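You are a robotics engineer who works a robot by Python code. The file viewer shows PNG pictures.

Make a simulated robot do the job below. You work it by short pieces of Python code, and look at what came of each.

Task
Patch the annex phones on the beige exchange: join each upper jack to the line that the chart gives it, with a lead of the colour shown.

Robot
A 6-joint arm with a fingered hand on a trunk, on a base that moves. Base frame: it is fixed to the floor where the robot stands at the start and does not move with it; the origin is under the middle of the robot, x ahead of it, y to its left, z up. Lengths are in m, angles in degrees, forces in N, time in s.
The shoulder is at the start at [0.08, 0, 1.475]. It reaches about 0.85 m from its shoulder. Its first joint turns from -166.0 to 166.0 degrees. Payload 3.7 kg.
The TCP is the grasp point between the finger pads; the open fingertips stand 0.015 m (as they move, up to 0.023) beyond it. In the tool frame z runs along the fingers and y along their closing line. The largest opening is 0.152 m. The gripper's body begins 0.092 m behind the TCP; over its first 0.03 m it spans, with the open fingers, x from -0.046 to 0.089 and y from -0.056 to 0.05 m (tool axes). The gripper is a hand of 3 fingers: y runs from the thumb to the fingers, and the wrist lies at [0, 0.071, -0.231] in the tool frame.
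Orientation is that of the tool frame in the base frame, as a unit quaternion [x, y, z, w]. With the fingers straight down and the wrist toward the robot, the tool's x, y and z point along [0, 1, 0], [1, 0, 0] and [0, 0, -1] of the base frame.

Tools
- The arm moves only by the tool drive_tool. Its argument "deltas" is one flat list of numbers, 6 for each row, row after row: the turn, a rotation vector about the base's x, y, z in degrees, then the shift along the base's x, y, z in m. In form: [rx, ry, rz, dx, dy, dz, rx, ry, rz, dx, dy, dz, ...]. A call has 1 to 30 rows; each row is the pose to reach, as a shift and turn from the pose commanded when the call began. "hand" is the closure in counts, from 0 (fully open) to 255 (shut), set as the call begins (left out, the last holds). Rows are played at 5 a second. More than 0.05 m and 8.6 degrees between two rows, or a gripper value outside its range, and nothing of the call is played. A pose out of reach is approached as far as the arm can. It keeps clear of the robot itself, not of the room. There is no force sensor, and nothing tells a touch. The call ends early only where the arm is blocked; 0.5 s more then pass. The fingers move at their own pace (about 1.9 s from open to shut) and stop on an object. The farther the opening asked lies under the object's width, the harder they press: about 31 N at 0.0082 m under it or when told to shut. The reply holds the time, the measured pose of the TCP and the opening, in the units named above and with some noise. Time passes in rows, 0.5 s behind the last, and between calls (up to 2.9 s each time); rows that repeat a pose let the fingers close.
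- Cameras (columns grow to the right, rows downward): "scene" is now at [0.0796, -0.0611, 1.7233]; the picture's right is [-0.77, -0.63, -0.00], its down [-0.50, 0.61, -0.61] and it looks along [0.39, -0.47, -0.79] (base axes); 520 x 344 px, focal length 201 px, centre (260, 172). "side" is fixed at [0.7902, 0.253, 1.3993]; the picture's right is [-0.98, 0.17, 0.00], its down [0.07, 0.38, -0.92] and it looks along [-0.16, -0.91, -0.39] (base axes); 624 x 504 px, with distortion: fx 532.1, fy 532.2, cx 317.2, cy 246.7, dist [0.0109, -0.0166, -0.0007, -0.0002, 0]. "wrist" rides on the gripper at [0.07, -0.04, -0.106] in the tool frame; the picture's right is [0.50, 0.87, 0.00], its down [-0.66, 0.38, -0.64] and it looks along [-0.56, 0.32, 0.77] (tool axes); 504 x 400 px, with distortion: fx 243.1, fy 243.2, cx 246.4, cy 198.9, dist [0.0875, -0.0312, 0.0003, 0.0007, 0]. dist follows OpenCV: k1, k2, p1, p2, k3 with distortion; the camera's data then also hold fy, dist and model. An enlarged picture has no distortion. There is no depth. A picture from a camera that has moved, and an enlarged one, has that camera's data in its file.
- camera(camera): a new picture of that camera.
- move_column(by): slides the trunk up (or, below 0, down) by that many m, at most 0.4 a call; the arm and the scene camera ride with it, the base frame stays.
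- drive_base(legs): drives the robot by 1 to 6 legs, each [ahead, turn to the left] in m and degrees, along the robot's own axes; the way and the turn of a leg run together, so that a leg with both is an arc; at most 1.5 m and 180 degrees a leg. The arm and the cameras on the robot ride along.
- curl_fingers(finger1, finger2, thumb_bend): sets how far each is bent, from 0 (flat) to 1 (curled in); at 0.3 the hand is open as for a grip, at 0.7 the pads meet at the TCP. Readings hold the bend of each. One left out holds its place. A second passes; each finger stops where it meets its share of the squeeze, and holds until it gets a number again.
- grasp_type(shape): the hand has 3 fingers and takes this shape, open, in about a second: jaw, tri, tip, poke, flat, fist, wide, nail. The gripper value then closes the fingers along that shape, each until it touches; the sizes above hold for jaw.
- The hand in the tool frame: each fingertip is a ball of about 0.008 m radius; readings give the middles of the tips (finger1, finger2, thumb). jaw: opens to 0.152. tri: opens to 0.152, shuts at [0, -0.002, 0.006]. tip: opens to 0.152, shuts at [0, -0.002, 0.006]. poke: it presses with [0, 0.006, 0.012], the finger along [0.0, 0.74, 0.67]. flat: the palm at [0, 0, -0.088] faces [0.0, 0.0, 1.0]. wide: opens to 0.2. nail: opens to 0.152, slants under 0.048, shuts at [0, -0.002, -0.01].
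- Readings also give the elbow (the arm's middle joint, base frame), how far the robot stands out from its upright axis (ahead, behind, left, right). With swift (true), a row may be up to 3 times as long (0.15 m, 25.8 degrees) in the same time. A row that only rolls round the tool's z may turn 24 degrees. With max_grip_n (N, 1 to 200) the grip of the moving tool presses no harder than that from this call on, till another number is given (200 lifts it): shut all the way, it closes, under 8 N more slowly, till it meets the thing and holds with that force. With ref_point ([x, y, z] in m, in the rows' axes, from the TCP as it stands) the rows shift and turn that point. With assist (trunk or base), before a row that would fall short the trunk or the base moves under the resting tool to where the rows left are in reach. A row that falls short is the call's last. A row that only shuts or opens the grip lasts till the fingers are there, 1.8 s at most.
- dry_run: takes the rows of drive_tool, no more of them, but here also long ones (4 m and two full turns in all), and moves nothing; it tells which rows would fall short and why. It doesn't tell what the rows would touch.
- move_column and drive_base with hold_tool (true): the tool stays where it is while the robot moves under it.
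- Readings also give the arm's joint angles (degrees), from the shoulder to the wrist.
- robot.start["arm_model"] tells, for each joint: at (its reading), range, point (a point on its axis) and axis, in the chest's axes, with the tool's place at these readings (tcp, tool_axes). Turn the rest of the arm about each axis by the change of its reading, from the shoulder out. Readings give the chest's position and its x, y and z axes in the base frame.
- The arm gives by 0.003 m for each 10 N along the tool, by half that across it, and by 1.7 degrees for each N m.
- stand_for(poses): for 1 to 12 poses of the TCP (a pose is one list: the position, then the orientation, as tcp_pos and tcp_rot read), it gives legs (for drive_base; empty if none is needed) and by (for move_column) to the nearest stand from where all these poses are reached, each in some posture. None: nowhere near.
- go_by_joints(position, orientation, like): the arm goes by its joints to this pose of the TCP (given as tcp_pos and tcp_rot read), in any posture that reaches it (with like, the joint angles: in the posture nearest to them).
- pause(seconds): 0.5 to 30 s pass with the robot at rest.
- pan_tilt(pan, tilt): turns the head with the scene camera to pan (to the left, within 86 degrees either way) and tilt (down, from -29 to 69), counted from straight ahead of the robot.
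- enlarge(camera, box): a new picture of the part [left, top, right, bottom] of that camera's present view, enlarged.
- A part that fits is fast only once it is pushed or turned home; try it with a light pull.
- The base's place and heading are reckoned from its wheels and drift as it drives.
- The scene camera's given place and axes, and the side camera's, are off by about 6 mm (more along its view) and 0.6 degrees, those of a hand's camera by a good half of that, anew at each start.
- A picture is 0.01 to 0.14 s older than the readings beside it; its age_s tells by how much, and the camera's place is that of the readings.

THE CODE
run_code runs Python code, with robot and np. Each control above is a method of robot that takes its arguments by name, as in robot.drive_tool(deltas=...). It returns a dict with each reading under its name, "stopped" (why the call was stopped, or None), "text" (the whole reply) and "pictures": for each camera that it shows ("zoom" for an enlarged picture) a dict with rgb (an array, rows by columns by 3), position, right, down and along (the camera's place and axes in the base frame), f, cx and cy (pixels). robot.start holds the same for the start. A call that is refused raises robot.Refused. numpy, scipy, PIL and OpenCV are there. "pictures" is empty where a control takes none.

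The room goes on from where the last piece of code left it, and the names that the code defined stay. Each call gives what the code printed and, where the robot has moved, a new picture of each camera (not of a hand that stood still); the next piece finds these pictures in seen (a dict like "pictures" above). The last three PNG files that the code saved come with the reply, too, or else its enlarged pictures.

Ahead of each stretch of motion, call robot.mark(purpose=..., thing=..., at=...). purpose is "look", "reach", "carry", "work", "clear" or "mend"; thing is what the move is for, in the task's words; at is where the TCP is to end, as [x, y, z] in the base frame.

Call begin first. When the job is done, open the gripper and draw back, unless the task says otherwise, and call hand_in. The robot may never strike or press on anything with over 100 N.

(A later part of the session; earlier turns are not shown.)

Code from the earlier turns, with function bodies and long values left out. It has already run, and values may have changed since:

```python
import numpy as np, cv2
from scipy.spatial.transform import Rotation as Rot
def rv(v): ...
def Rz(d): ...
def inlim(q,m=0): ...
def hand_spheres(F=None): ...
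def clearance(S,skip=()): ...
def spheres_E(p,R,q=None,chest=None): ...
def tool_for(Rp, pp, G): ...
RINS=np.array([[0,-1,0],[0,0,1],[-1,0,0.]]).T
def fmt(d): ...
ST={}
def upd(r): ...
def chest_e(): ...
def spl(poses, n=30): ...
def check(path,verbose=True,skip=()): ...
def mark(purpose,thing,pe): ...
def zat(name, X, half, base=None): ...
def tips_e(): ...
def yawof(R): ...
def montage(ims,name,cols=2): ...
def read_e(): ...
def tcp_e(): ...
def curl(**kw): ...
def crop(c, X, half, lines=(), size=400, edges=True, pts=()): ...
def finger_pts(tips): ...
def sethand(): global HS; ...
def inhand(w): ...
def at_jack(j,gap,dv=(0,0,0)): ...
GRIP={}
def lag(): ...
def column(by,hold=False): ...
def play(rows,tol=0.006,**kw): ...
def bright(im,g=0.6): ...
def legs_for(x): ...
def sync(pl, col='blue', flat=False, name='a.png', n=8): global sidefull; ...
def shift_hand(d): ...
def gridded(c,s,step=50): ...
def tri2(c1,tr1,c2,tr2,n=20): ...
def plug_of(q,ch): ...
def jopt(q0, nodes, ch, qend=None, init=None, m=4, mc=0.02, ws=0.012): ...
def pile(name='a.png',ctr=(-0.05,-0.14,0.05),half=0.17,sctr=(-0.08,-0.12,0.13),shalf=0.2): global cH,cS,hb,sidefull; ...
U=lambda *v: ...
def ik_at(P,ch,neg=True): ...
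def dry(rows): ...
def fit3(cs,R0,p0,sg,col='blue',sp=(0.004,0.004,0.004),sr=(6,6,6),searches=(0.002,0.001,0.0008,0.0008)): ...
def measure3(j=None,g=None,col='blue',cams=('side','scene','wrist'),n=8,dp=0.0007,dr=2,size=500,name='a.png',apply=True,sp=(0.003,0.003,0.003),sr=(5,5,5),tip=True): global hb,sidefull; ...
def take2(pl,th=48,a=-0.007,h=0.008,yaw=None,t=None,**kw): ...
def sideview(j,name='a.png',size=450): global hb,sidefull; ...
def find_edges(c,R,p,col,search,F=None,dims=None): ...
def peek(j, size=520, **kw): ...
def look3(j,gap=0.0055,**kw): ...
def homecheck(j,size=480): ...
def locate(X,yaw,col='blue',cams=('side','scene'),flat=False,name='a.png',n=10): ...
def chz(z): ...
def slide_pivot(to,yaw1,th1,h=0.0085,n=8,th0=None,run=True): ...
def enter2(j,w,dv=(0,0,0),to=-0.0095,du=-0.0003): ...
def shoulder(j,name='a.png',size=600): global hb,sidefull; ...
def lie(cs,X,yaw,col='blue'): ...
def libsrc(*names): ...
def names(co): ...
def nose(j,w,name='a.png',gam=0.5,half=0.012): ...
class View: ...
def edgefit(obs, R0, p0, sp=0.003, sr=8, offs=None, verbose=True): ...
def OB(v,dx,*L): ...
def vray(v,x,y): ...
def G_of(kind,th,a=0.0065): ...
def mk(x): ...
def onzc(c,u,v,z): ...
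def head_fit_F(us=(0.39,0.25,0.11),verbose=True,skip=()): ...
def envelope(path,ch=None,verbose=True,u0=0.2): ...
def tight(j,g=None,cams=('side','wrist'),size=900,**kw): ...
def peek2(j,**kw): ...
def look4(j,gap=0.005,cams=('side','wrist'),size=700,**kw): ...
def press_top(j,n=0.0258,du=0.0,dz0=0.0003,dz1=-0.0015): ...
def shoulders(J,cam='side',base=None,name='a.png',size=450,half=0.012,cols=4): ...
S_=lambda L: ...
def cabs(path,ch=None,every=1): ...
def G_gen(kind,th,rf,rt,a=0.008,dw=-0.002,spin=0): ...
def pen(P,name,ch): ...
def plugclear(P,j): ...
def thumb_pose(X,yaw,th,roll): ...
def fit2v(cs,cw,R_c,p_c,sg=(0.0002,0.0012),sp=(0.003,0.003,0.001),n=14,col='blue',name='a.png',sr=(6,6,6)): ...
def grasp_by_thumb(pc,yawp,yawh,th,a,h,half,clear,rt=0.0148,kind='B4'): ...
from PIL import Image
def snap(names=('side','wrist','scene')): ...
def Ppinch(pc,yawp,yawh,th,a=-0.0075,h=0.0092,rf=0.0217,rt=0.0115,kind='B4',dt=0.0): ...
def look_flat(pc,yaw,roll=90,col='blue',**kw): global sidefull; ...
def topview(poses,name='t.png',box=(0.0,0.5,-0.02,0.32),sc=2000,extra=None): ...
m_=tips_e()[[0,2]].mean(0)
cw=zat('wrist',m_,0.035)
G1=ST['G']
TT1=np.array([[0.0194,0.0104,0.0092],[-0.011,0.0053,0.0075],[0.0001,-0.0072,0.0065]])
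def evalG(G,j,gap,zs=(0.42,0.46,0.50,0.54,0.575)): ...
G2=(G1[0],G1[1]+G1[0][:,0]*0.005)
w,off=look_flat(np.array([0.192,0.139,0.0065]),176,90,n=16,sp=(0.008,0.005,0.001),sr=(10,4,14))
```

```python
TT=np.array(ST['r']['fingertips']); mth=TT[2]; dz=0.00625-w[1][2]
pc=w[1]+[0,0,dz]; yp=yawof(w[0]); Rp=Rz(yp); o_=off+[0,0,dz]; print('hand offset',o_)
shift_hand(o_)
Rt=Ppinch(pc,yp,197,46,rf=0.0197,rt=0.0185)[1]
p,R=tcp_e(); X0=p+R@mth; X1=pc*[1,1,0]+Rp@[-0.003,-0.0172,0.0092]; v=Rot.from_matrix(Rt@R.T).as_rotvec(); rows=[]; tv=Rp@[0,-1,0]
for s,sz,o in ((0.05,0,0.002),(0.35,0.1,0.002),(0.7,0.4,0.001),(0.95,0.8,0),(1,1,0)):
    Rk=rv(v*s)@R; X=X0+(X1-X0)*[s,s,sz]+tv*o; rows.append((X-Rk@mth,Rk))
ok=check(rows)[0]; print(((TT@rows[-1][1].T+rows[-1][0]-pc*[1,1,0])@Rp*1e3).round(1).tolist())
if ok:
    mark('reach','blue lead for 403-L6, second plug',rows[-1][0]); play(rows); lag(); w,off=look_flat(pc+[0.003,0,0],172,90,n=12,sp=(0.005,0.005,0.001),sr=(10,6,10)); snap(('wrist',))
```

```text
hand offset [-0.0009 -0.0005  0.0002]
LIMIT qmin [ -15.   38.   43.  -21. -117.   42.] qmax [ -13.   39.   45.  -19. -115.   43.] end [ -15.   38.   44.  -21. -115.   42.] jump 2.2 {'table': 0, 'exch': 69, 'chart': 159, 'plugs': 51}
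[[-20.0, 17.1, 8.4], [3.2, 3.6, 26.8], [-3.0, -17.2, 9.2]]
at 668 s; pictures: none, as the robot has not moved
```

```python
mark('reach','blue lead for 403-L6, second plug',rows[-1][0])
column(0.028,True)
Rt=Ppinch(pc,yp,195,46,rf=0.0197,rt=0.0185)[1]
p,R=tcp_e(); X0=p+R@mth; X1=pc*[1,1,0]+Rp@[-0.002,-0.017,0.0094]; v=Rot.from_matrix(Rt@R.T).as_rotvec(); rows=[]
for s,sz,o in ((0.05,0,0.002),(0.35,0.1,0.002),(0.7,0.4,0.001),(0.95,0.8,0),(1,1,0)):
    Rk=rv(v*s)@R; X=X0+(X1-X0)*[s,s,sz]+tv*o; rows.append((X-Rk@mth,Rk))
ok=check(rows)[0]; print(((TT@rows[-1][1].T+rows[-1][0]-pc*[1,1,0])@Rp*1e3).round(1).tolist())
if ok:
    play(rows); lag(); w,off=look_flat(pc+[0.003,0,0],172,90,n=12,sp=(0.005,0.005,0.001),sr=(10,6,10)); snap(('wrist',))
```

```text
out of reach [0.1957 0.1401 0.0228]
LIMIT qmin [ -14.   45.   21.  -18. -103.   48.] qmax [ -13.   46.   23.  -17. -102.   49.] end [ -14.   46.   21.  -18. -102.   49.] jump 2.0 {'table': 3, 'exch': 69, 'chart': 165, 'plugs': 51}
[[-17.8, 17.9, 8.6], [4.9, 3.6, 27.0], [-2.0, -17.0, 9.4]]
at 669 s; pictures: scene, wrist, side
```

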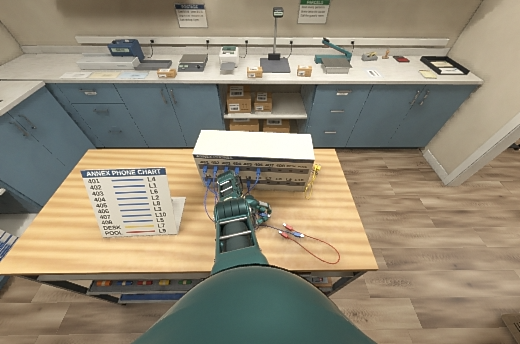

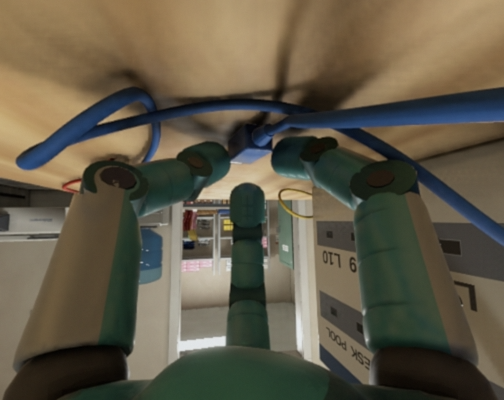

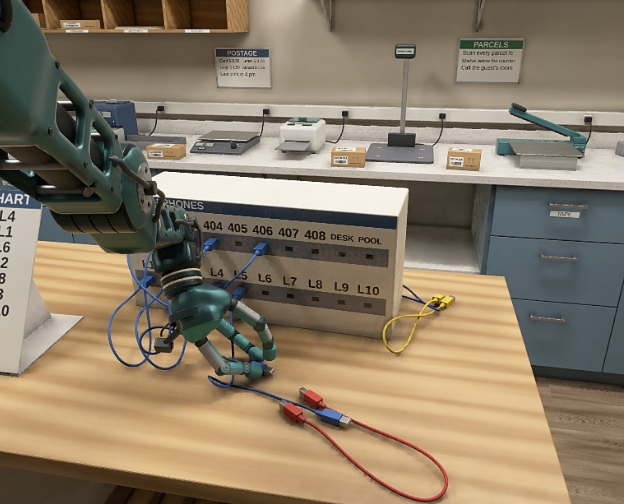

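```python
print(chest_e()[1])
for z in np.arange(0.52,0.565,0.005):
    q=ik_at(rows[-1],chz(z)); q_=ik_at(rows[0],chz(z)); print(round(z,3),None if q is None else q.round(),None if q_ is None else q_.round())
```

```text
[0.192  0.6754 0.559 ]
0.52 [ -15.   39.   44.  -20. -117.   44.] [ -13.   39.   45.  -19. -119.   43.]
0.525 [ -15.   39.   42.  -20. -115.   44.] [ -13.   39.   43.  -19. -117.   43.]
0.53 [ -15.   40.   40.  -19. -114.   45.] [ -13.   40.   41.  -19. -116.   44.]
0.535 [ -15.   40.   37.  -19. -112.   45.] [ -13.   40.   39.  -19. -114.   44.]
0.54 [ -15.   41.   35.  -19. -110.   46.] [ -13.   41.   37.  -18. -112.   45.]
0.545 [ -15.   42.   32.  -19. -108.   47.] [ -13.   42.   34.  -18. -110.   46.]
0.55 [ -15.   44.   28.  -18. -106.   48.] [ -13.   43.   30.  -18. -108.   46.]
0.555 [ -15.   46.   22.  -18. -102.   49.] [ -13.   44.   26.  -18. -106.   47.]
0.56 None [ -13.   47.   20.  -17. -102.   49.]
at 669 s; pictures: none, as the robot has not moved
```

```python
column(-0.016,True)
ok=check(rows)[0]
if ok:
    play(rows); lag(); w,off=look_flat(pc+[0.003,0,0],172,90,n=12,sp=(0.005,0.005,0.001),sr=(10,6,10)); snap(('wrist',))
```

```text
ok qmin [ -15.   41.   33.  -19. -111.   45.] qmax [ -13.   42.   36.  -18. -109.   47.] end [ -15.   42.   33.  -19. -109.   47.] jump 1.4 {'table': 0, 'exch': 69, 'chart': 161, 'plugs': 51}
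lag mm [ 0.2  0.9 -0.3] rot [ 0.2 -0.3 -0.2] tips [[0.0197, 0.0122, 0.0073], [-0.0109, 0.0058, 0.0054], [0.0002, -0.0198, 0.0069]]
score 68.6 [0.1948 0.1413 0.006 ] yaw 169.3 tilt [88.9 -1.4  1.4] off [[0.0, -0.0, 0.0], [-1.4, 0.1, -1.0]]
tips (a,t,z) [[-11.4, 18.6, 8.4], [11.2, 5.9, 25.9], [5.2, -15.0, 8.4]]
at 672 s; pictures: scene, wrist, side, a.png, wrist.png
```

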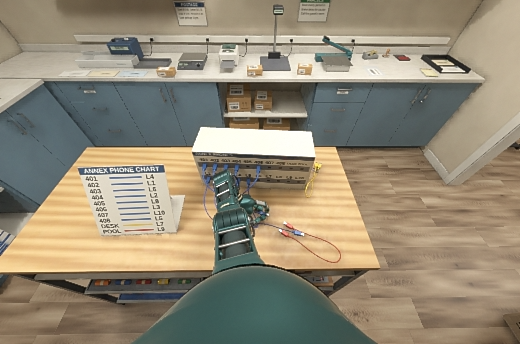

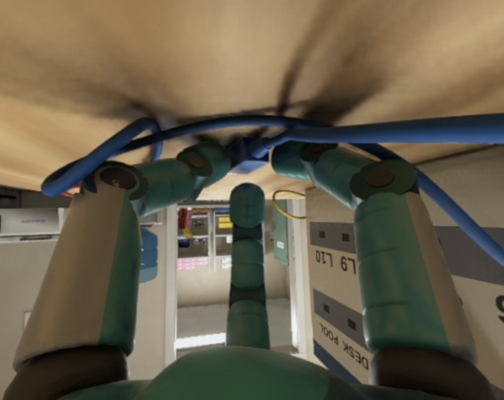

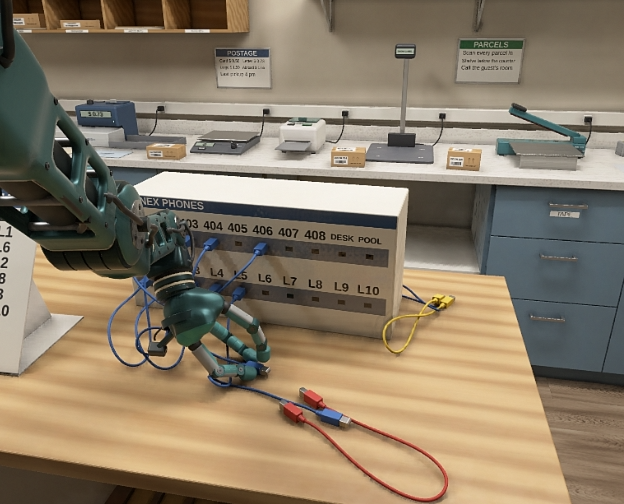

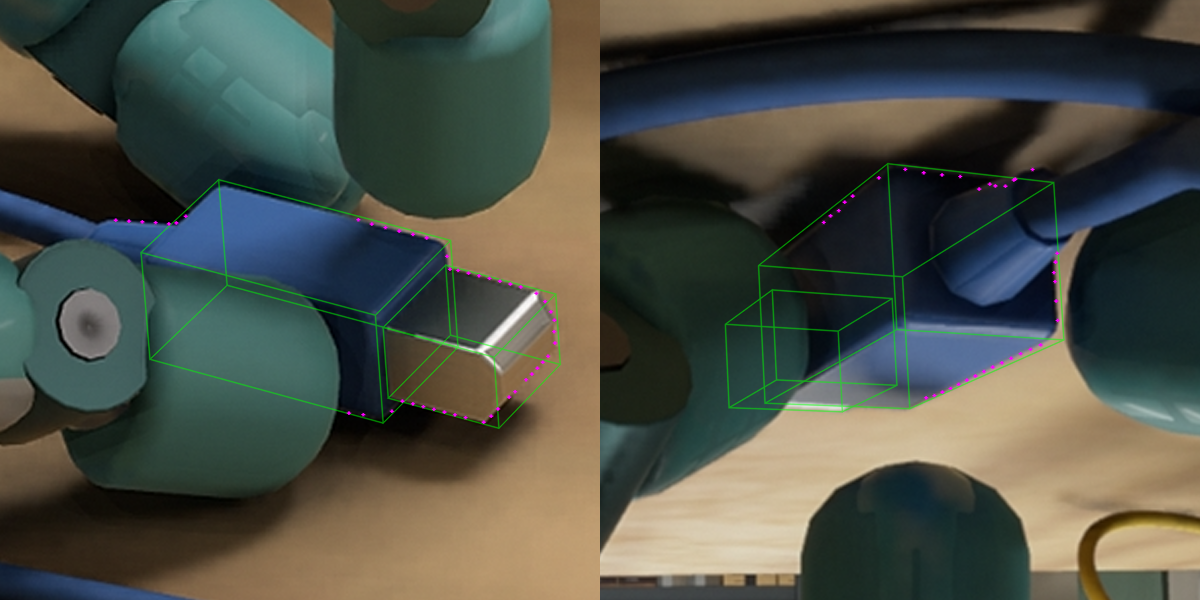

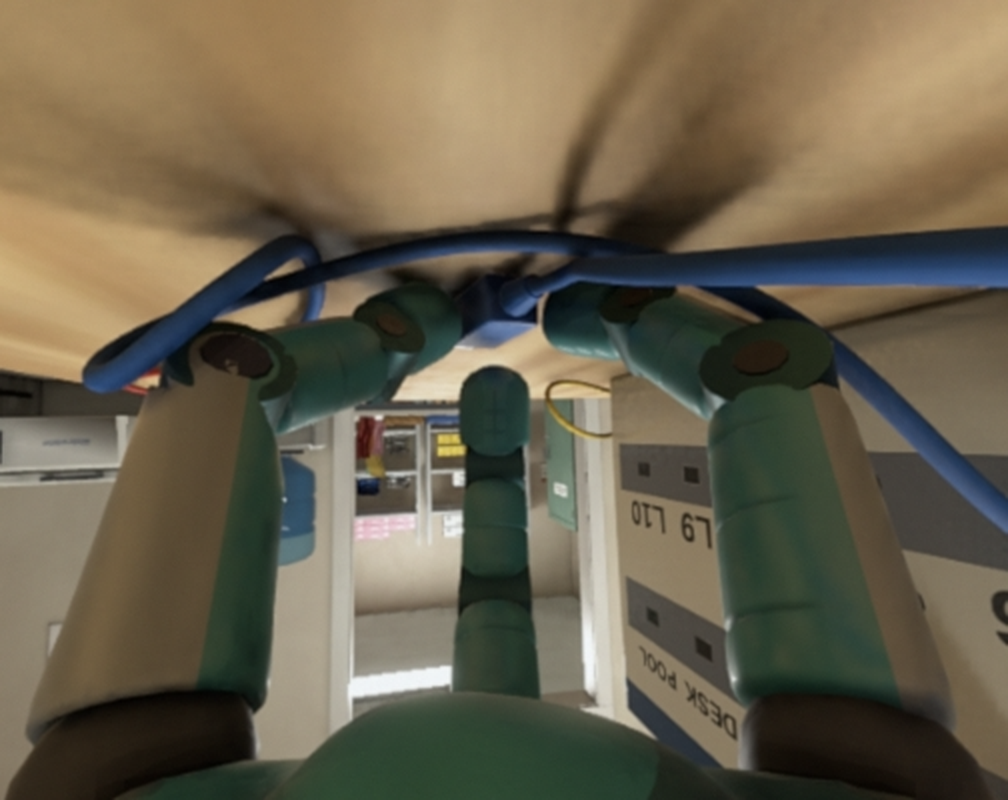

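```python
mark('reach','blue lead for 403-L6, second plug',tcp_e()[0])
def tipsrep():
    T=np.array(ST['r']['fingertips']); print(ST['r']['bend'],(T*1e3).round(1).tolist(),'apart',round(1e3*np.linalg.norm(T[GRIP['l']]-T[GRIP['r']]),1))
curl(finger1=0.65); tipsrep()
curl(thumb_bend=0.70); tipsrep(); sethand()
p,R=tcp_e(); play([(p+[-0.001,0,0.002],R),(p+[-0.004,0.001,0.004],R)]); tipsrep()
w,off=look_flat(tips_e()[[0,2]].mean(0)+[-0.002,0,-0.001],189,68,n=14,sp=(0.004,0.003,0.003),sr=(12,8,10))
```

```text
[0.65, 0.68, 0.64] [[14.5, 8.1, 5.6], [-10.9, 5.8, 5.4], [0.1, -19.3, 6.3]] apart 31.0
[0.63, 0.68, 0.7] [[17.7, 9.9, 6.8], [-10.9, 5.8, 5.4], [0.0, -10.0, 8.4]] apart 26.7
[0.65, 0.68, 0.7] [[14.7, 9.2, 6.2], [-10.9, 5.8, 5.4], [0.4, -12.5, 8.8]] apart 26.1
score 39.2 [0.1897 0.1394 0.0105] yaw -157.8 tilt [103.3   3.5  -4.4] off [[0.0, -0.0, 0.0], [0.1, -0.1, -0.5]]
tips (a,t,z) [[-2.3, 15.0, 15.6], [9.2, -2.7, 30.5], [-2.7, -11.1, 14.2]]
at 675 s; pictures: scene, wrist, side, a.png
```

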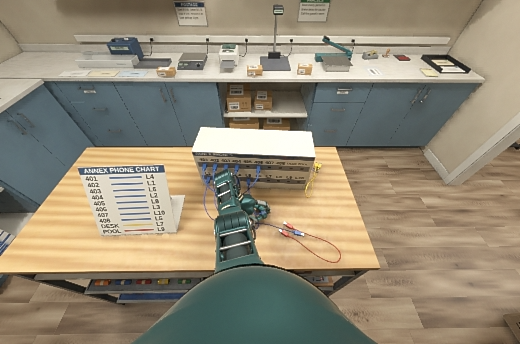

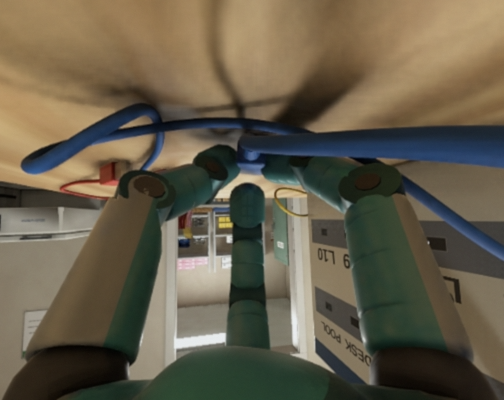

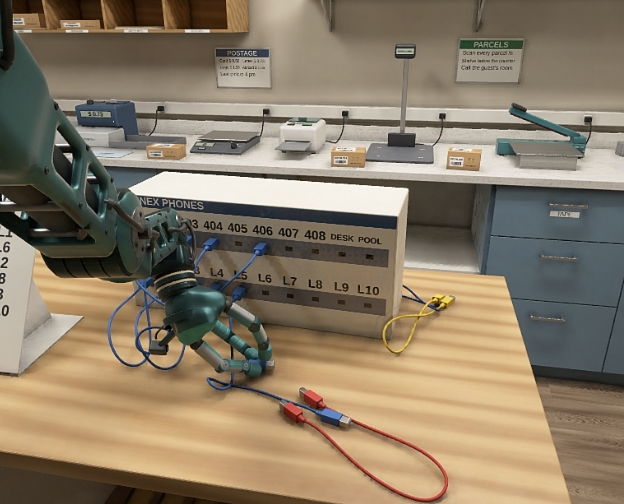

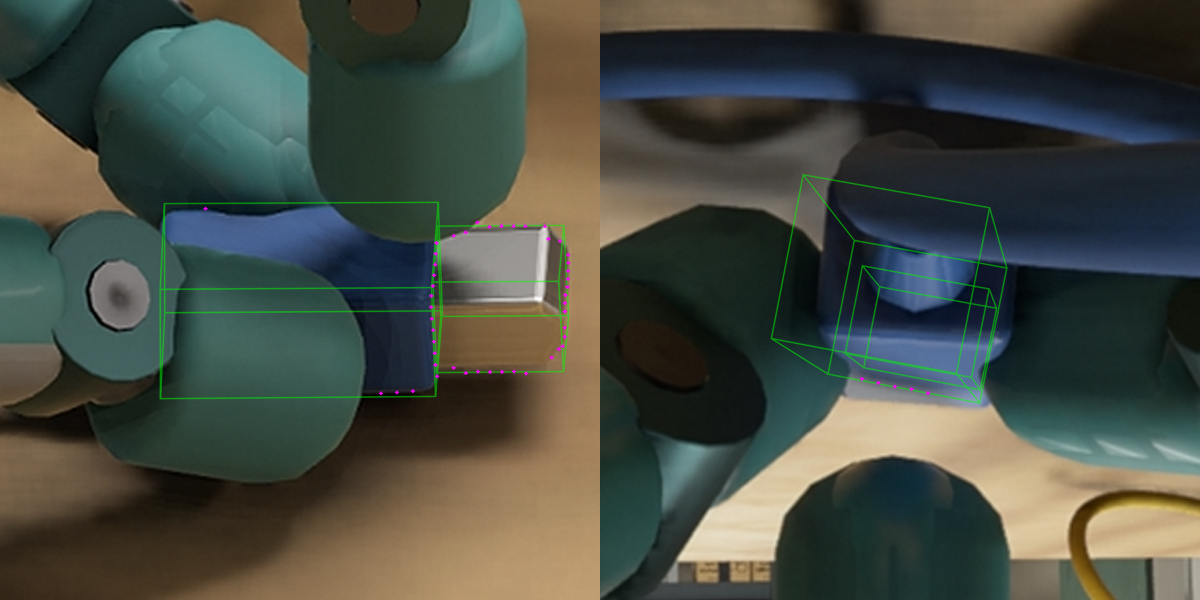

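```python
sethand(); T=tips_e(); m_=T[[0,2]].mean(0)
Rg=Rz(195)@rv([np.radians(92),0,0]); wg=(Rg,m_+Rg[:,0]*0.0025+[0,0,-0.002]); inhand(wg); ST['RI']=RINS
def plugpose(X,yaw,pitch=0,roll=90): return tool_for(Rz(yaw)@rv([0,np.radians(pitch),0])@rv([np.radians(roll),0,0]),np.array(X,float),ST['G'])
key=[tcp_e(),plugpose([0.178,0.140,0.014],207,0,92),plugpose([0.170,0.135,0.024],228,0,92),plugpose([0.178,0.112,0.046],252,0,91),plugpose([0.203,0.075,0.061],266),at_jack('L6',0.012)]
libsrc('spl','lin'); path=spl(key,8); ok=check(path)[0]; print(cabs(path))
for P in path[::4]: print(cabs([P]),(P[0]+P[1]@[0.07,-0.04,-0.106]).round(3),plugclear(P,'406'),plugclear(P,'L5'))
for gap in (0.004,-0.008):
    P=at_jack('L6',gap); print(ik_at(P,chest_e()).round(),plugclear(P,'406'),plugclear(P,'L5'),cabs([P]),fmt(clearance(spheres_E(*P,None,chest_e()))))
```

```text
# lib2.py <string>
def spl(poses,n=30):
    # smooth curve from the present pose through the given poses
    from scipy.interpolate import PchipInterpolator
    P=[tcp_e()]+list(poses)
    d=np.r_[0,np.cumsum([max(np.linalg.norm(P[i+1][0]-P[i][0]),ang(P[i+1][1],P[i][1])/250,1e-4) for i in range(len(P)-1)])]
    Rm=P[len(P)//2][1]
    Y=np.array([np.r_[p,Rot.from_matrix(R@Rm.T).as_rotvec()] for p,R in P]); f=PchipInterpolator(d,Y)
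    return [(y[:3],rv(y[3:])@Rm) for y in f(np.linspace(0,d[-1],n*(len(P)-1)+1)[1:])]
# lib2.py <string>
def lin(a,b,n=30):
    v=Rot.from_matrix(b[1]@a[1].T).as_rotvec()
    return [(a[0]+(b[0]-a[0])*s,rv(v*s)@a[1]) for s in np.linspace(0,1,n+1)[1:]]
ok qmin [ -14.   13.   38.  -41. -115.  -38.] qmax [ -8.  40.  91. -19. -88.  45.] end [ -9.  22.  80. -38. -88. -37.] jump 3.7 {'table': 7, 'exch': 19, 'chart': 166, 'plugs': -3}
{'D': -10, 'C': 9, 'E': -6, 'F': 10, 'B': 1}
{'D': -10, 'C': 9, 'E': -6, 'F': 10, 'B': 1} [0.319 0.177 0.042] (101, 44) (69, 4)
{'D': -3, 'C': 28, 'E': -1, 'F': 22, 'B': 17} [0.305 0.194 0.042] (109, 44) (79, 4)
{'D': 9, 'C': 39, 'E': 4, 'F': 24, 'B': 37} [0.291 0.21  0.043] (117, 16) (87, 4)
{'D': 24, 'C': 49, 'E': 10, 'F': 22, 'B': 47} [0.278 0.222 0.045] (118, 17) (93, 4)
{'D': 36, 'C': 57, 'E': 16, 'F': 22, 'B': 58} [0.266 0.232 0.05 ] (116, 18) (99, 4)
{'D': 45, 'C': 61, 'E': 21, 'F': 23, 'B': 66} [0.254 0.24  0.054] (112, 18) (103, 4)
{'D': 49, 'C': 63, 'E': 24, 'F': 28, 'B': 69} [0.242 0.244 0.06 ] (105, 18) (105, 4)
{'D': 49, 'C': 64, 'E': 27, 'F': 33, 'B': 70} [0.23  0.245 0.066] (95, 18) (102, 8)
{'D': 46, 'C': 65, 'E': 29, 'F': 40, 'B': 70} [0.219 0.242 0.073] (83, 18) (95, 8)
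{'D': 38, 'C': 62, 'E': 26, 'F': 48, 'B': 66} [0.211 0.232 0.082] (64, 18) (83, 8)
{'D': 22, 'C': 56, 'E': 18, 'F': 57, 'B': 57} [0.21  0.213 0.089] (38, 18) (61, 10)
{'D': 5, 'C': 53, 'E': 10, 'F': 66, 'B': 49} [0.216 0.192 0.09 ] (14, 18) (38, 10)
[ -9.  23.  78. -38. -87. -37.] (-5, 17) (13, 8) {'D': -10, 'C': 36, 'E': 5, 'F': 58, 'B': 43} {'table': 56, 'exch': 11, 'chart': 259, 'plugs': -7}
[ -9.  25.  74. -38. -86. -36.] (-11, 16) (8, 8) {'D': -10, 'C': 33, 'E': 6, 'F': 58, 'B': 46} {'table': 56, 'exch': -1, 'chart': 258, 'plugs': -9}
at 675 s; pictures: none, as the robot has not moved
```

```python
shift_hand(off)
p,R=tcp_e(); T=tips_e(); print(T.round(4)); m_=T[[0,2]].mean(0); ax=Rz(196)@[1,0,0]
R2=rv(-ax*np.radians(2.5))@R; mt=np.array(ST['r']['fingertips'])[[0,2]].mean(0)
rows=[(m_*[1,1,0]+[0.0,0,z]+d*ax-Rk@mt,Rk) for z,d,Rk in ((0.0115,0,R),(0.009,-0.0005,R2),(0.007,-0.001,R2),(0.0058,-0.0015,R2))]
print(((np.array(ST['r']['fingertips'])@R2.T+rows[-1][0])).round(4))
if check(rows)[0]:
    mark('mend','blue lead for 403-L6, second plug',rows[-1][0]); play(rows); lag(); tipsrep()
    w,off=look_flat(m_*[1,1,0]+ax*0.0025+[0,0,0.00625],196,90,n=10,sp=(0.003,0.003,0.0005),sr=(3,2,6),sg=(0.0002,0.003))
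```

```text
[[0.1975 0.1264 0.0156]
 [0.1802 0.1384 0.0305]
 [0.188  0.1506 0.0142]]
[[0.199  0.1268 0.0059]
 [0.1818 0.1382 0.0215]
 [0.1894 0.1511 0.0057]]
out of reach [0.1929 0.1408 0.0195]
LIMIT qmin [ -14.   41.   34.  -19. -110.   46.] qmax [ -14.   41.   34.  -19. -110.   46.] end [ -14.   41.   34.  -19. -110.   46.] jump 2.2 {'table': 3, 'exch': 75, 'chart': 165, 'plugs': 53}
at 675 s; pictures: none, as the robot has not moved
```

```python
mark('mend','blue lead for 403-L6, second plug',rows[-1][0])
column(-0.009,True)
if check(rows)[0]:
    play(rows); lag(); tipsrep()
    w,off=look_flat(m_*[1,1,0]+ax*0.0025+[0,0,0.00625],196,90,n=10,sp=(0.003,0.003,0.0005),sr=(3,2,6),sg=(0.0002,0.003))
```

```text
ok qmin [ -14.   39.   27.  -19. -113.   44.] qmax [ -14.   45.   40.  -19. -109.   46.] end [ -14.   45.   27.  -19. -109.   46.] jump 10.3 {'table': -2, 'exch': 67, 'chart': 162, 'plugs': 42}
lag mm [-0.5  0.6  3.7] rot [-0.2  0.   0.1] tips [[0.0163, 0.0097, 0.0072], [-0.0109, 0.0058, 0.0054], [-0.0004, -0.0124, 0.0095]]
[0.64, 0.68, 0.7] [[16.3, 9.7, 7.2], [-10.9, 5.8, 5.4], [-0.4, -12.4, 9.5]] apart 27.8
score 40.5 [0.1887 0.1401 0.0076] yaw -158.2 tilt [95.7  3.5 -3.9] off [[-0.0, 0.0, -0.0], [2.8, 4.6, 5.3]]
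tips (a,t,z) [[-8.8, 14.2, 9.7], [2.8, -4.0, 26.8], [-8.0, -13.6, 11.0]]
at 677 s; pictures: scene, wrist, side, a.png
```

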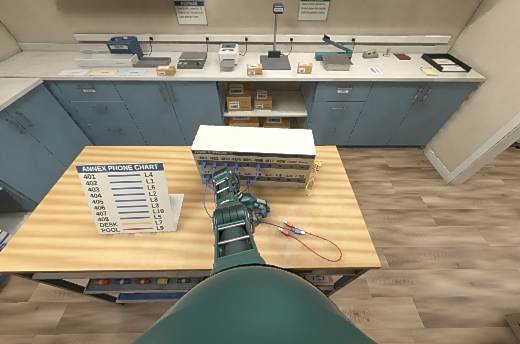

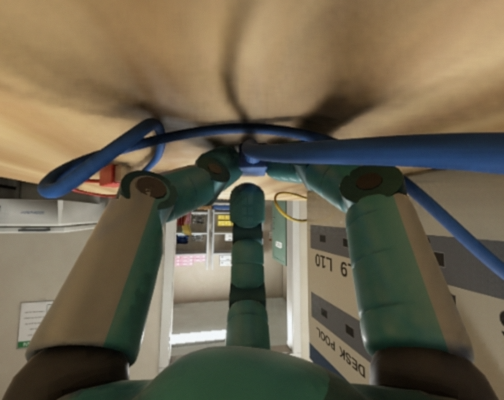

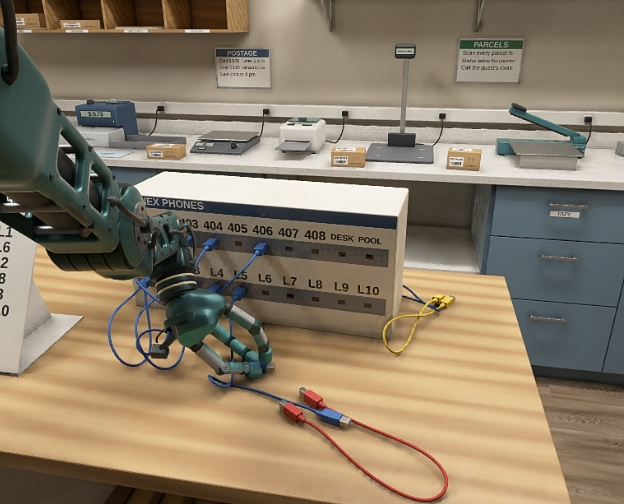

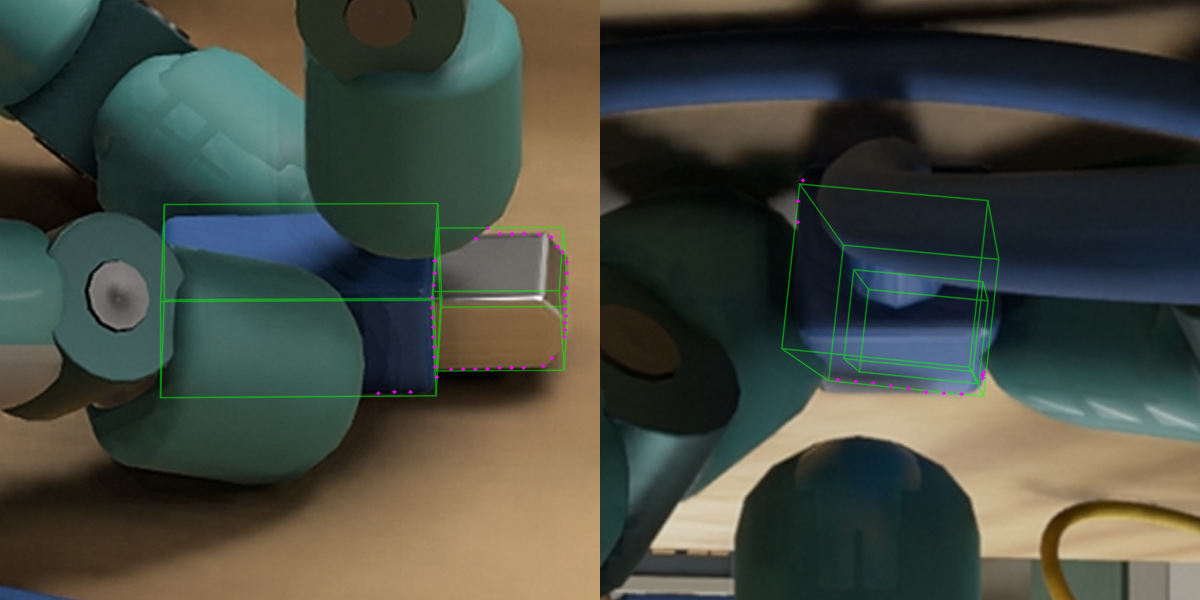

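```python
curl(finger1=0.634); tipsrep(); lag(); sethand()
cw=zat('wrist',m_,0.035); cs=zat('side',m_,0.03)
montage([bright(crop(cs,m_*[1,1,0.5],0.03,size=800,edges=False),0.7),bright(crop(cw,m_*[1,1,0.5],0.025,size=800,edges=False),0.5)],'a.png')
```

```text
[0.64, 0.68, 0.7] [[16.3, 9.7, 7.2], [-10.9, 5.8, 5.4], [0.5, -12.6, 8.7]] apart 27.4
lag mm [2.  0.3 3.6] rot [-0.4 -0.   0.1] tips [[0.0163, 0.0097, 0.0072], [-0.0109, 0.0058, 0.0054], [0.0005, -0.0126, 0.0087]]
at 679 s; pictures: scene, wrist, side, a.png
```

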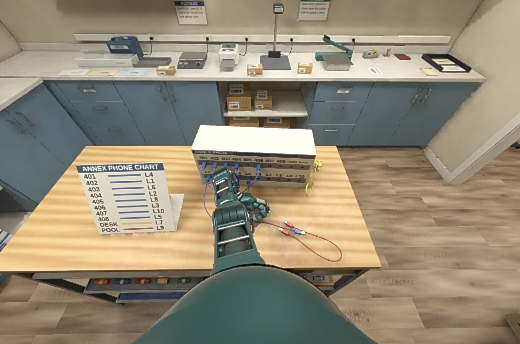

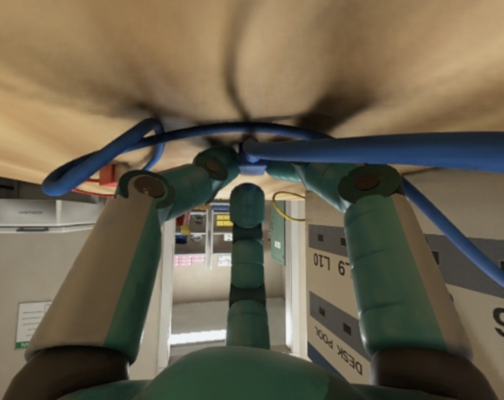

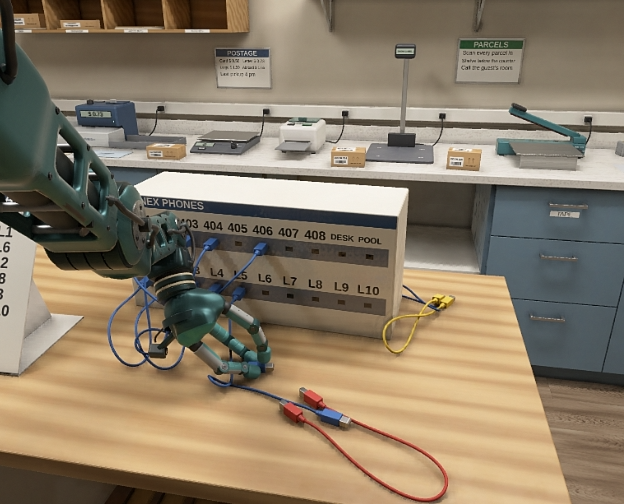

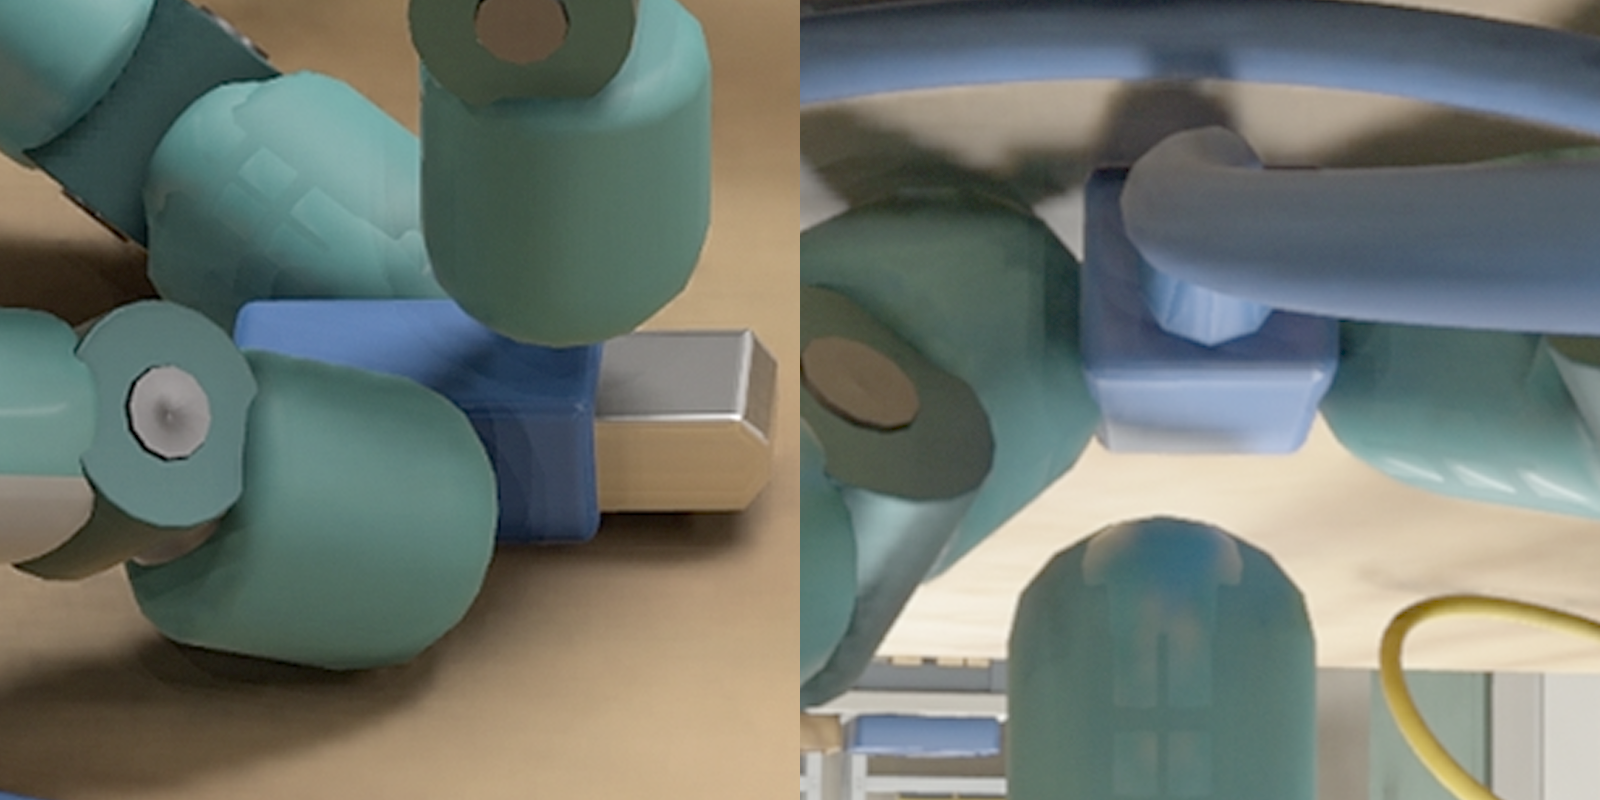

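```python
p,R=tcp_e(); play([(p+[0,0,0.0018],R),(p+[0,0,0.0034],R),(p+[0,0,0.0034],R)]); lag(); tipsrep(); sethand()
def pv(X,name='a.png'):
    cw=zat('wrist',X,0.035); cs=zat('side',X,0.03)
    montage([bright(crop(cs,X,0.03,size=800,edges=False),0.7),bright(crop(cw,X,0.025,size=800,edges=False),0.5)],name)
pv(m_*[1,1,0.5])
```

```text
lag mm [ 2.4 -1.3  3.7] rot [-0.3 -0.2  0.3] tips [[0.0186, 0.0102, 0.0094], [-0.0109, 0.0058, 0.0054], [0.0005, -0.0126, 0.0087]]
[0.62, 0.68, 0.7] [[18.6, 10.2, 9.4], [-10.9, 5.8, 5.4], [0.5, -12.6, 8.7]] apart 29.1
at 681 s; pictures: scene, wrist, side, a.png
```

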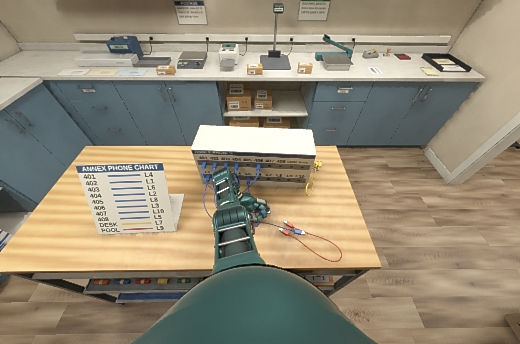

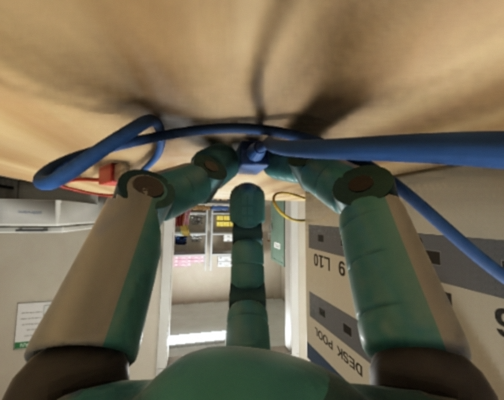

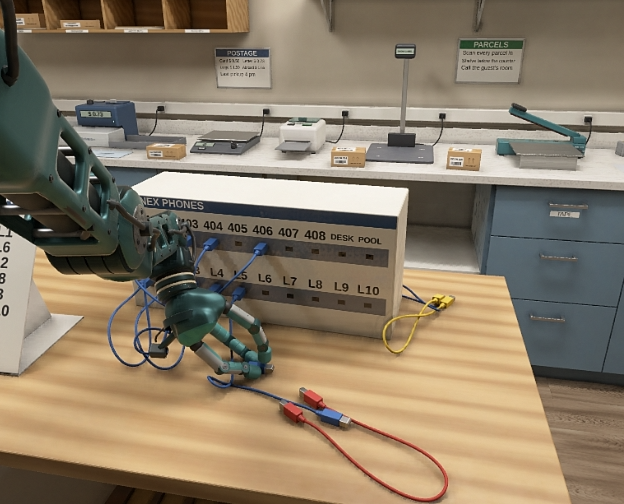

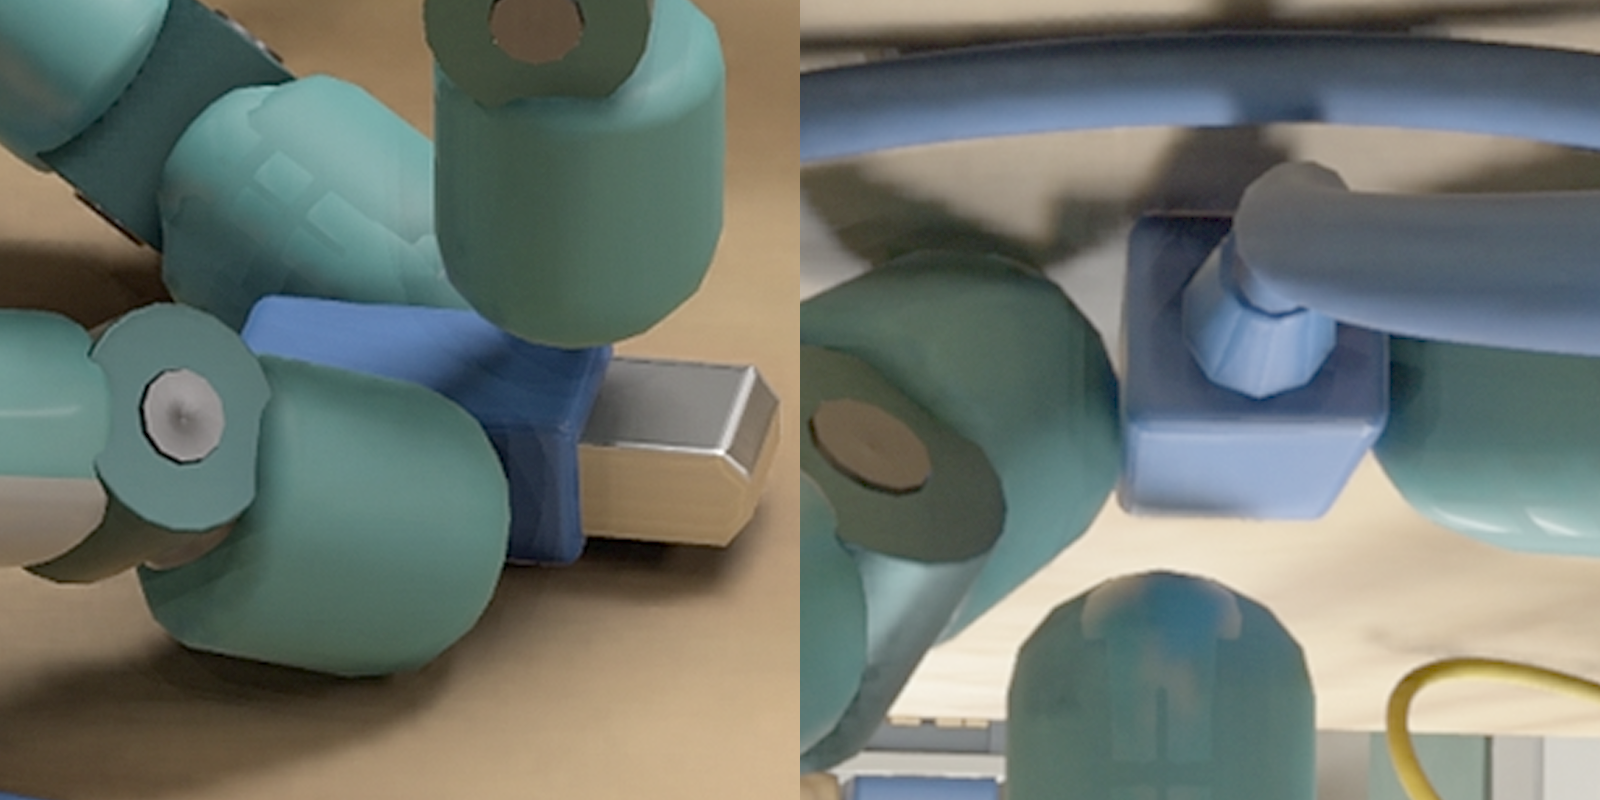

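```python
p,R=tcp_e(); play([(p+[-0.0005,0,0.0015],R),(p+[-0.001,0,0.003],R),(p+[-0.0015,0,0.0042],R)]); lag(); tipsrep(); sethand()
pv(tips_e()[[0,2]].mean(0)-[0,0,0.003])
```

```text
lag mm [ 0.3 -0.4  0.3] rot [ 0.  -0.1  0.3] tips [[0.0191, 0.0108, 0.0083], [-0.0109, 0.0058, 0.0054], [0.0005, -0.0126, 0.0087]]
[0.62, 0.68, 0.7] [[19.1, 10.8, 8.3], [-10.9, 5.8, 5.4], [0.5, -12.6, 8.7]] apart 29.9
at 682 s; pictures: scene, wrist, side, a.png
```

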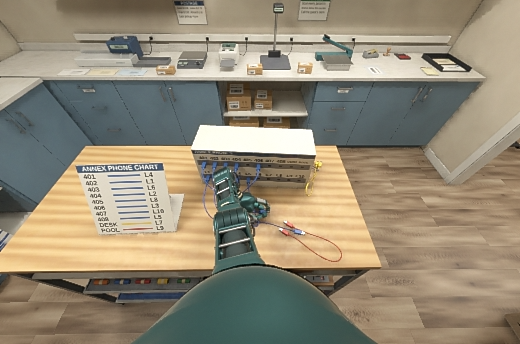

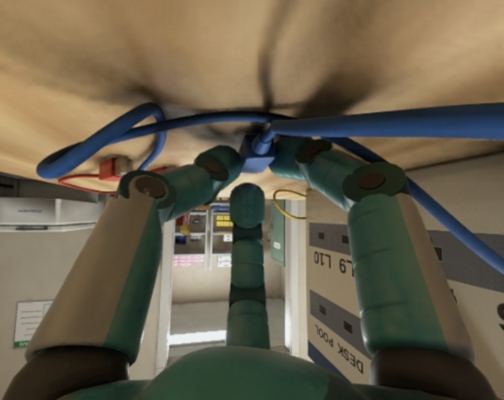

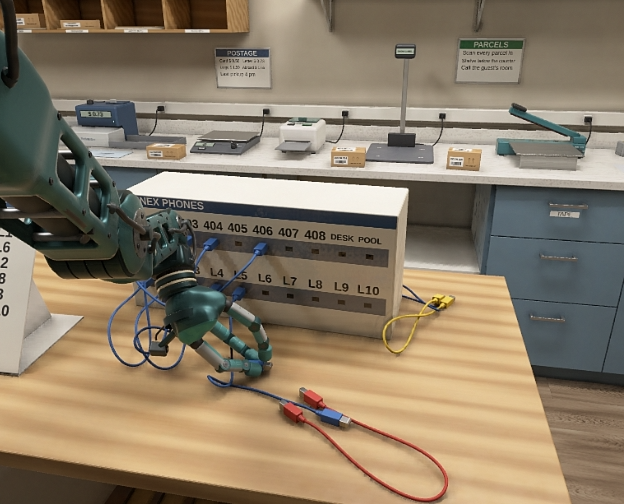

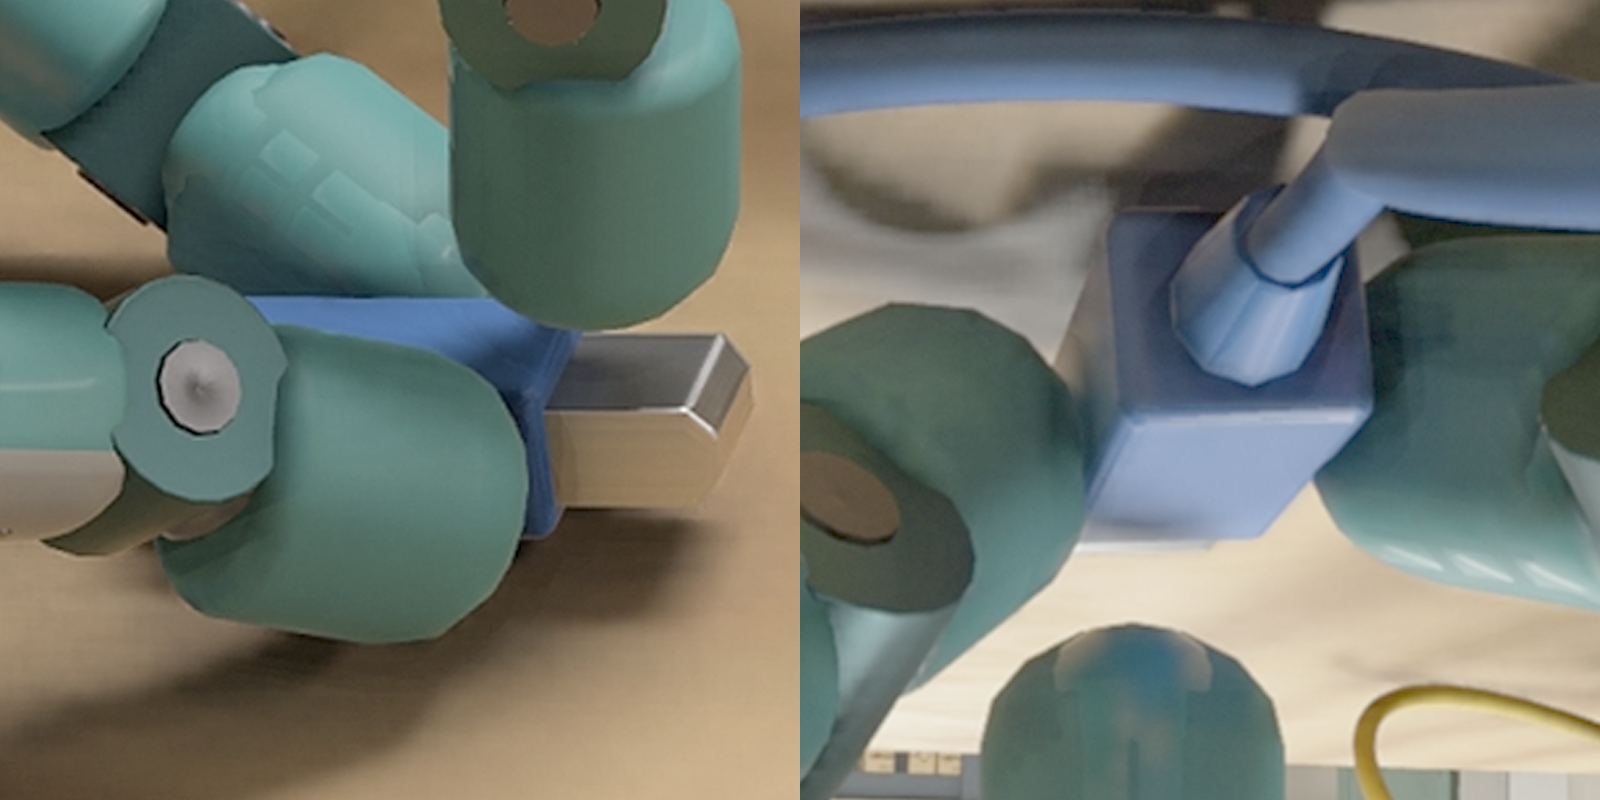

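```python
p,R=tcp_e(); mark('mend','blue lead for 403-L6, second plug',p)
curl(thumb_bend=0.648); tipsrep(); sethand(); TT=np.array(ST['r']['fingertips']); mth=TT[2]
Rt=Ppinch([0,0],0,196,46,rf=0.0215,rt=0.018)[1]; X0=p+R@mth; X1=np.array([0.1985,0.158,0.0090]); v=Rot.from_matrix(Rt@R.T).as_rotvec(); print(X0,np.degrees(v)); rows=[]
for s,sz,o in ((0.1,0,0.0015),(0.45,0.2,0.0015),(0.8,0.6,0.001),(1,1,0)):
    Rk=rv(v*s)@R; X=X0+(X1-X0)*[s,s,sz]+[0,o,0]; rows.append((X-Rk@mth,Rk))
ok=check(rows)[0]; print((TT@Rt.T+rows[-1][0]).round(4))
if ok:
    play(rows); lag(); w,off=look_flat(np.array([0.198,0.141,0.00625]),170,90,n=12,sp=(0.005,0.005,0.0005),sr=(6,4,10))
```

```text
[0.63, 0.68, 0.64] [[18.3, 10.2, 6.4], [-10.9, 5.8, 5.4], [0.2, -20.1, 6.7]] apart 35.3
[0.1901 0.1586 0.0123] [-3.6821 -1.0711 -0.3383]
ok qmin [ -15.   38.   36.  -19. -114.   45.] qmax [ -14.   41.   42.  -19. -114.   46.] end [ -15.   38.   42.  -19. -114.   46.] jump 3.1 {'table': 1, 'exch': 70, 'chart': 158, 'plugs': 49}
[[0.208  0.124  0.0106]
 [0.1883 0.1388 0.0269]
 [0.1985 0.158  0.009 ]]
lag mm [-0.6 -0.2  0.8] rot [ 0.1 -0.1  0.2] tips [[0.0184, 0.0116, 0.0062], [-0.0109, 0.0058, 0.0054], [0.0002, -0.0201, 0.0067]]
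score 65.7 [0.201  0.1416 0.0046] yaw 172.6 tilt [88.9  1.1 -1.1] off [[0.0, -0.0, 0.0], [-0.7, -0.5, -1.1]]
tips (a,t,z) [[-8.8, 18.3, 10.1], [12.9, 5.0, 25.8], [5.2, -15.4, 7.9]]
at 684 s; pictures: scene, wrist, side, a.png
```

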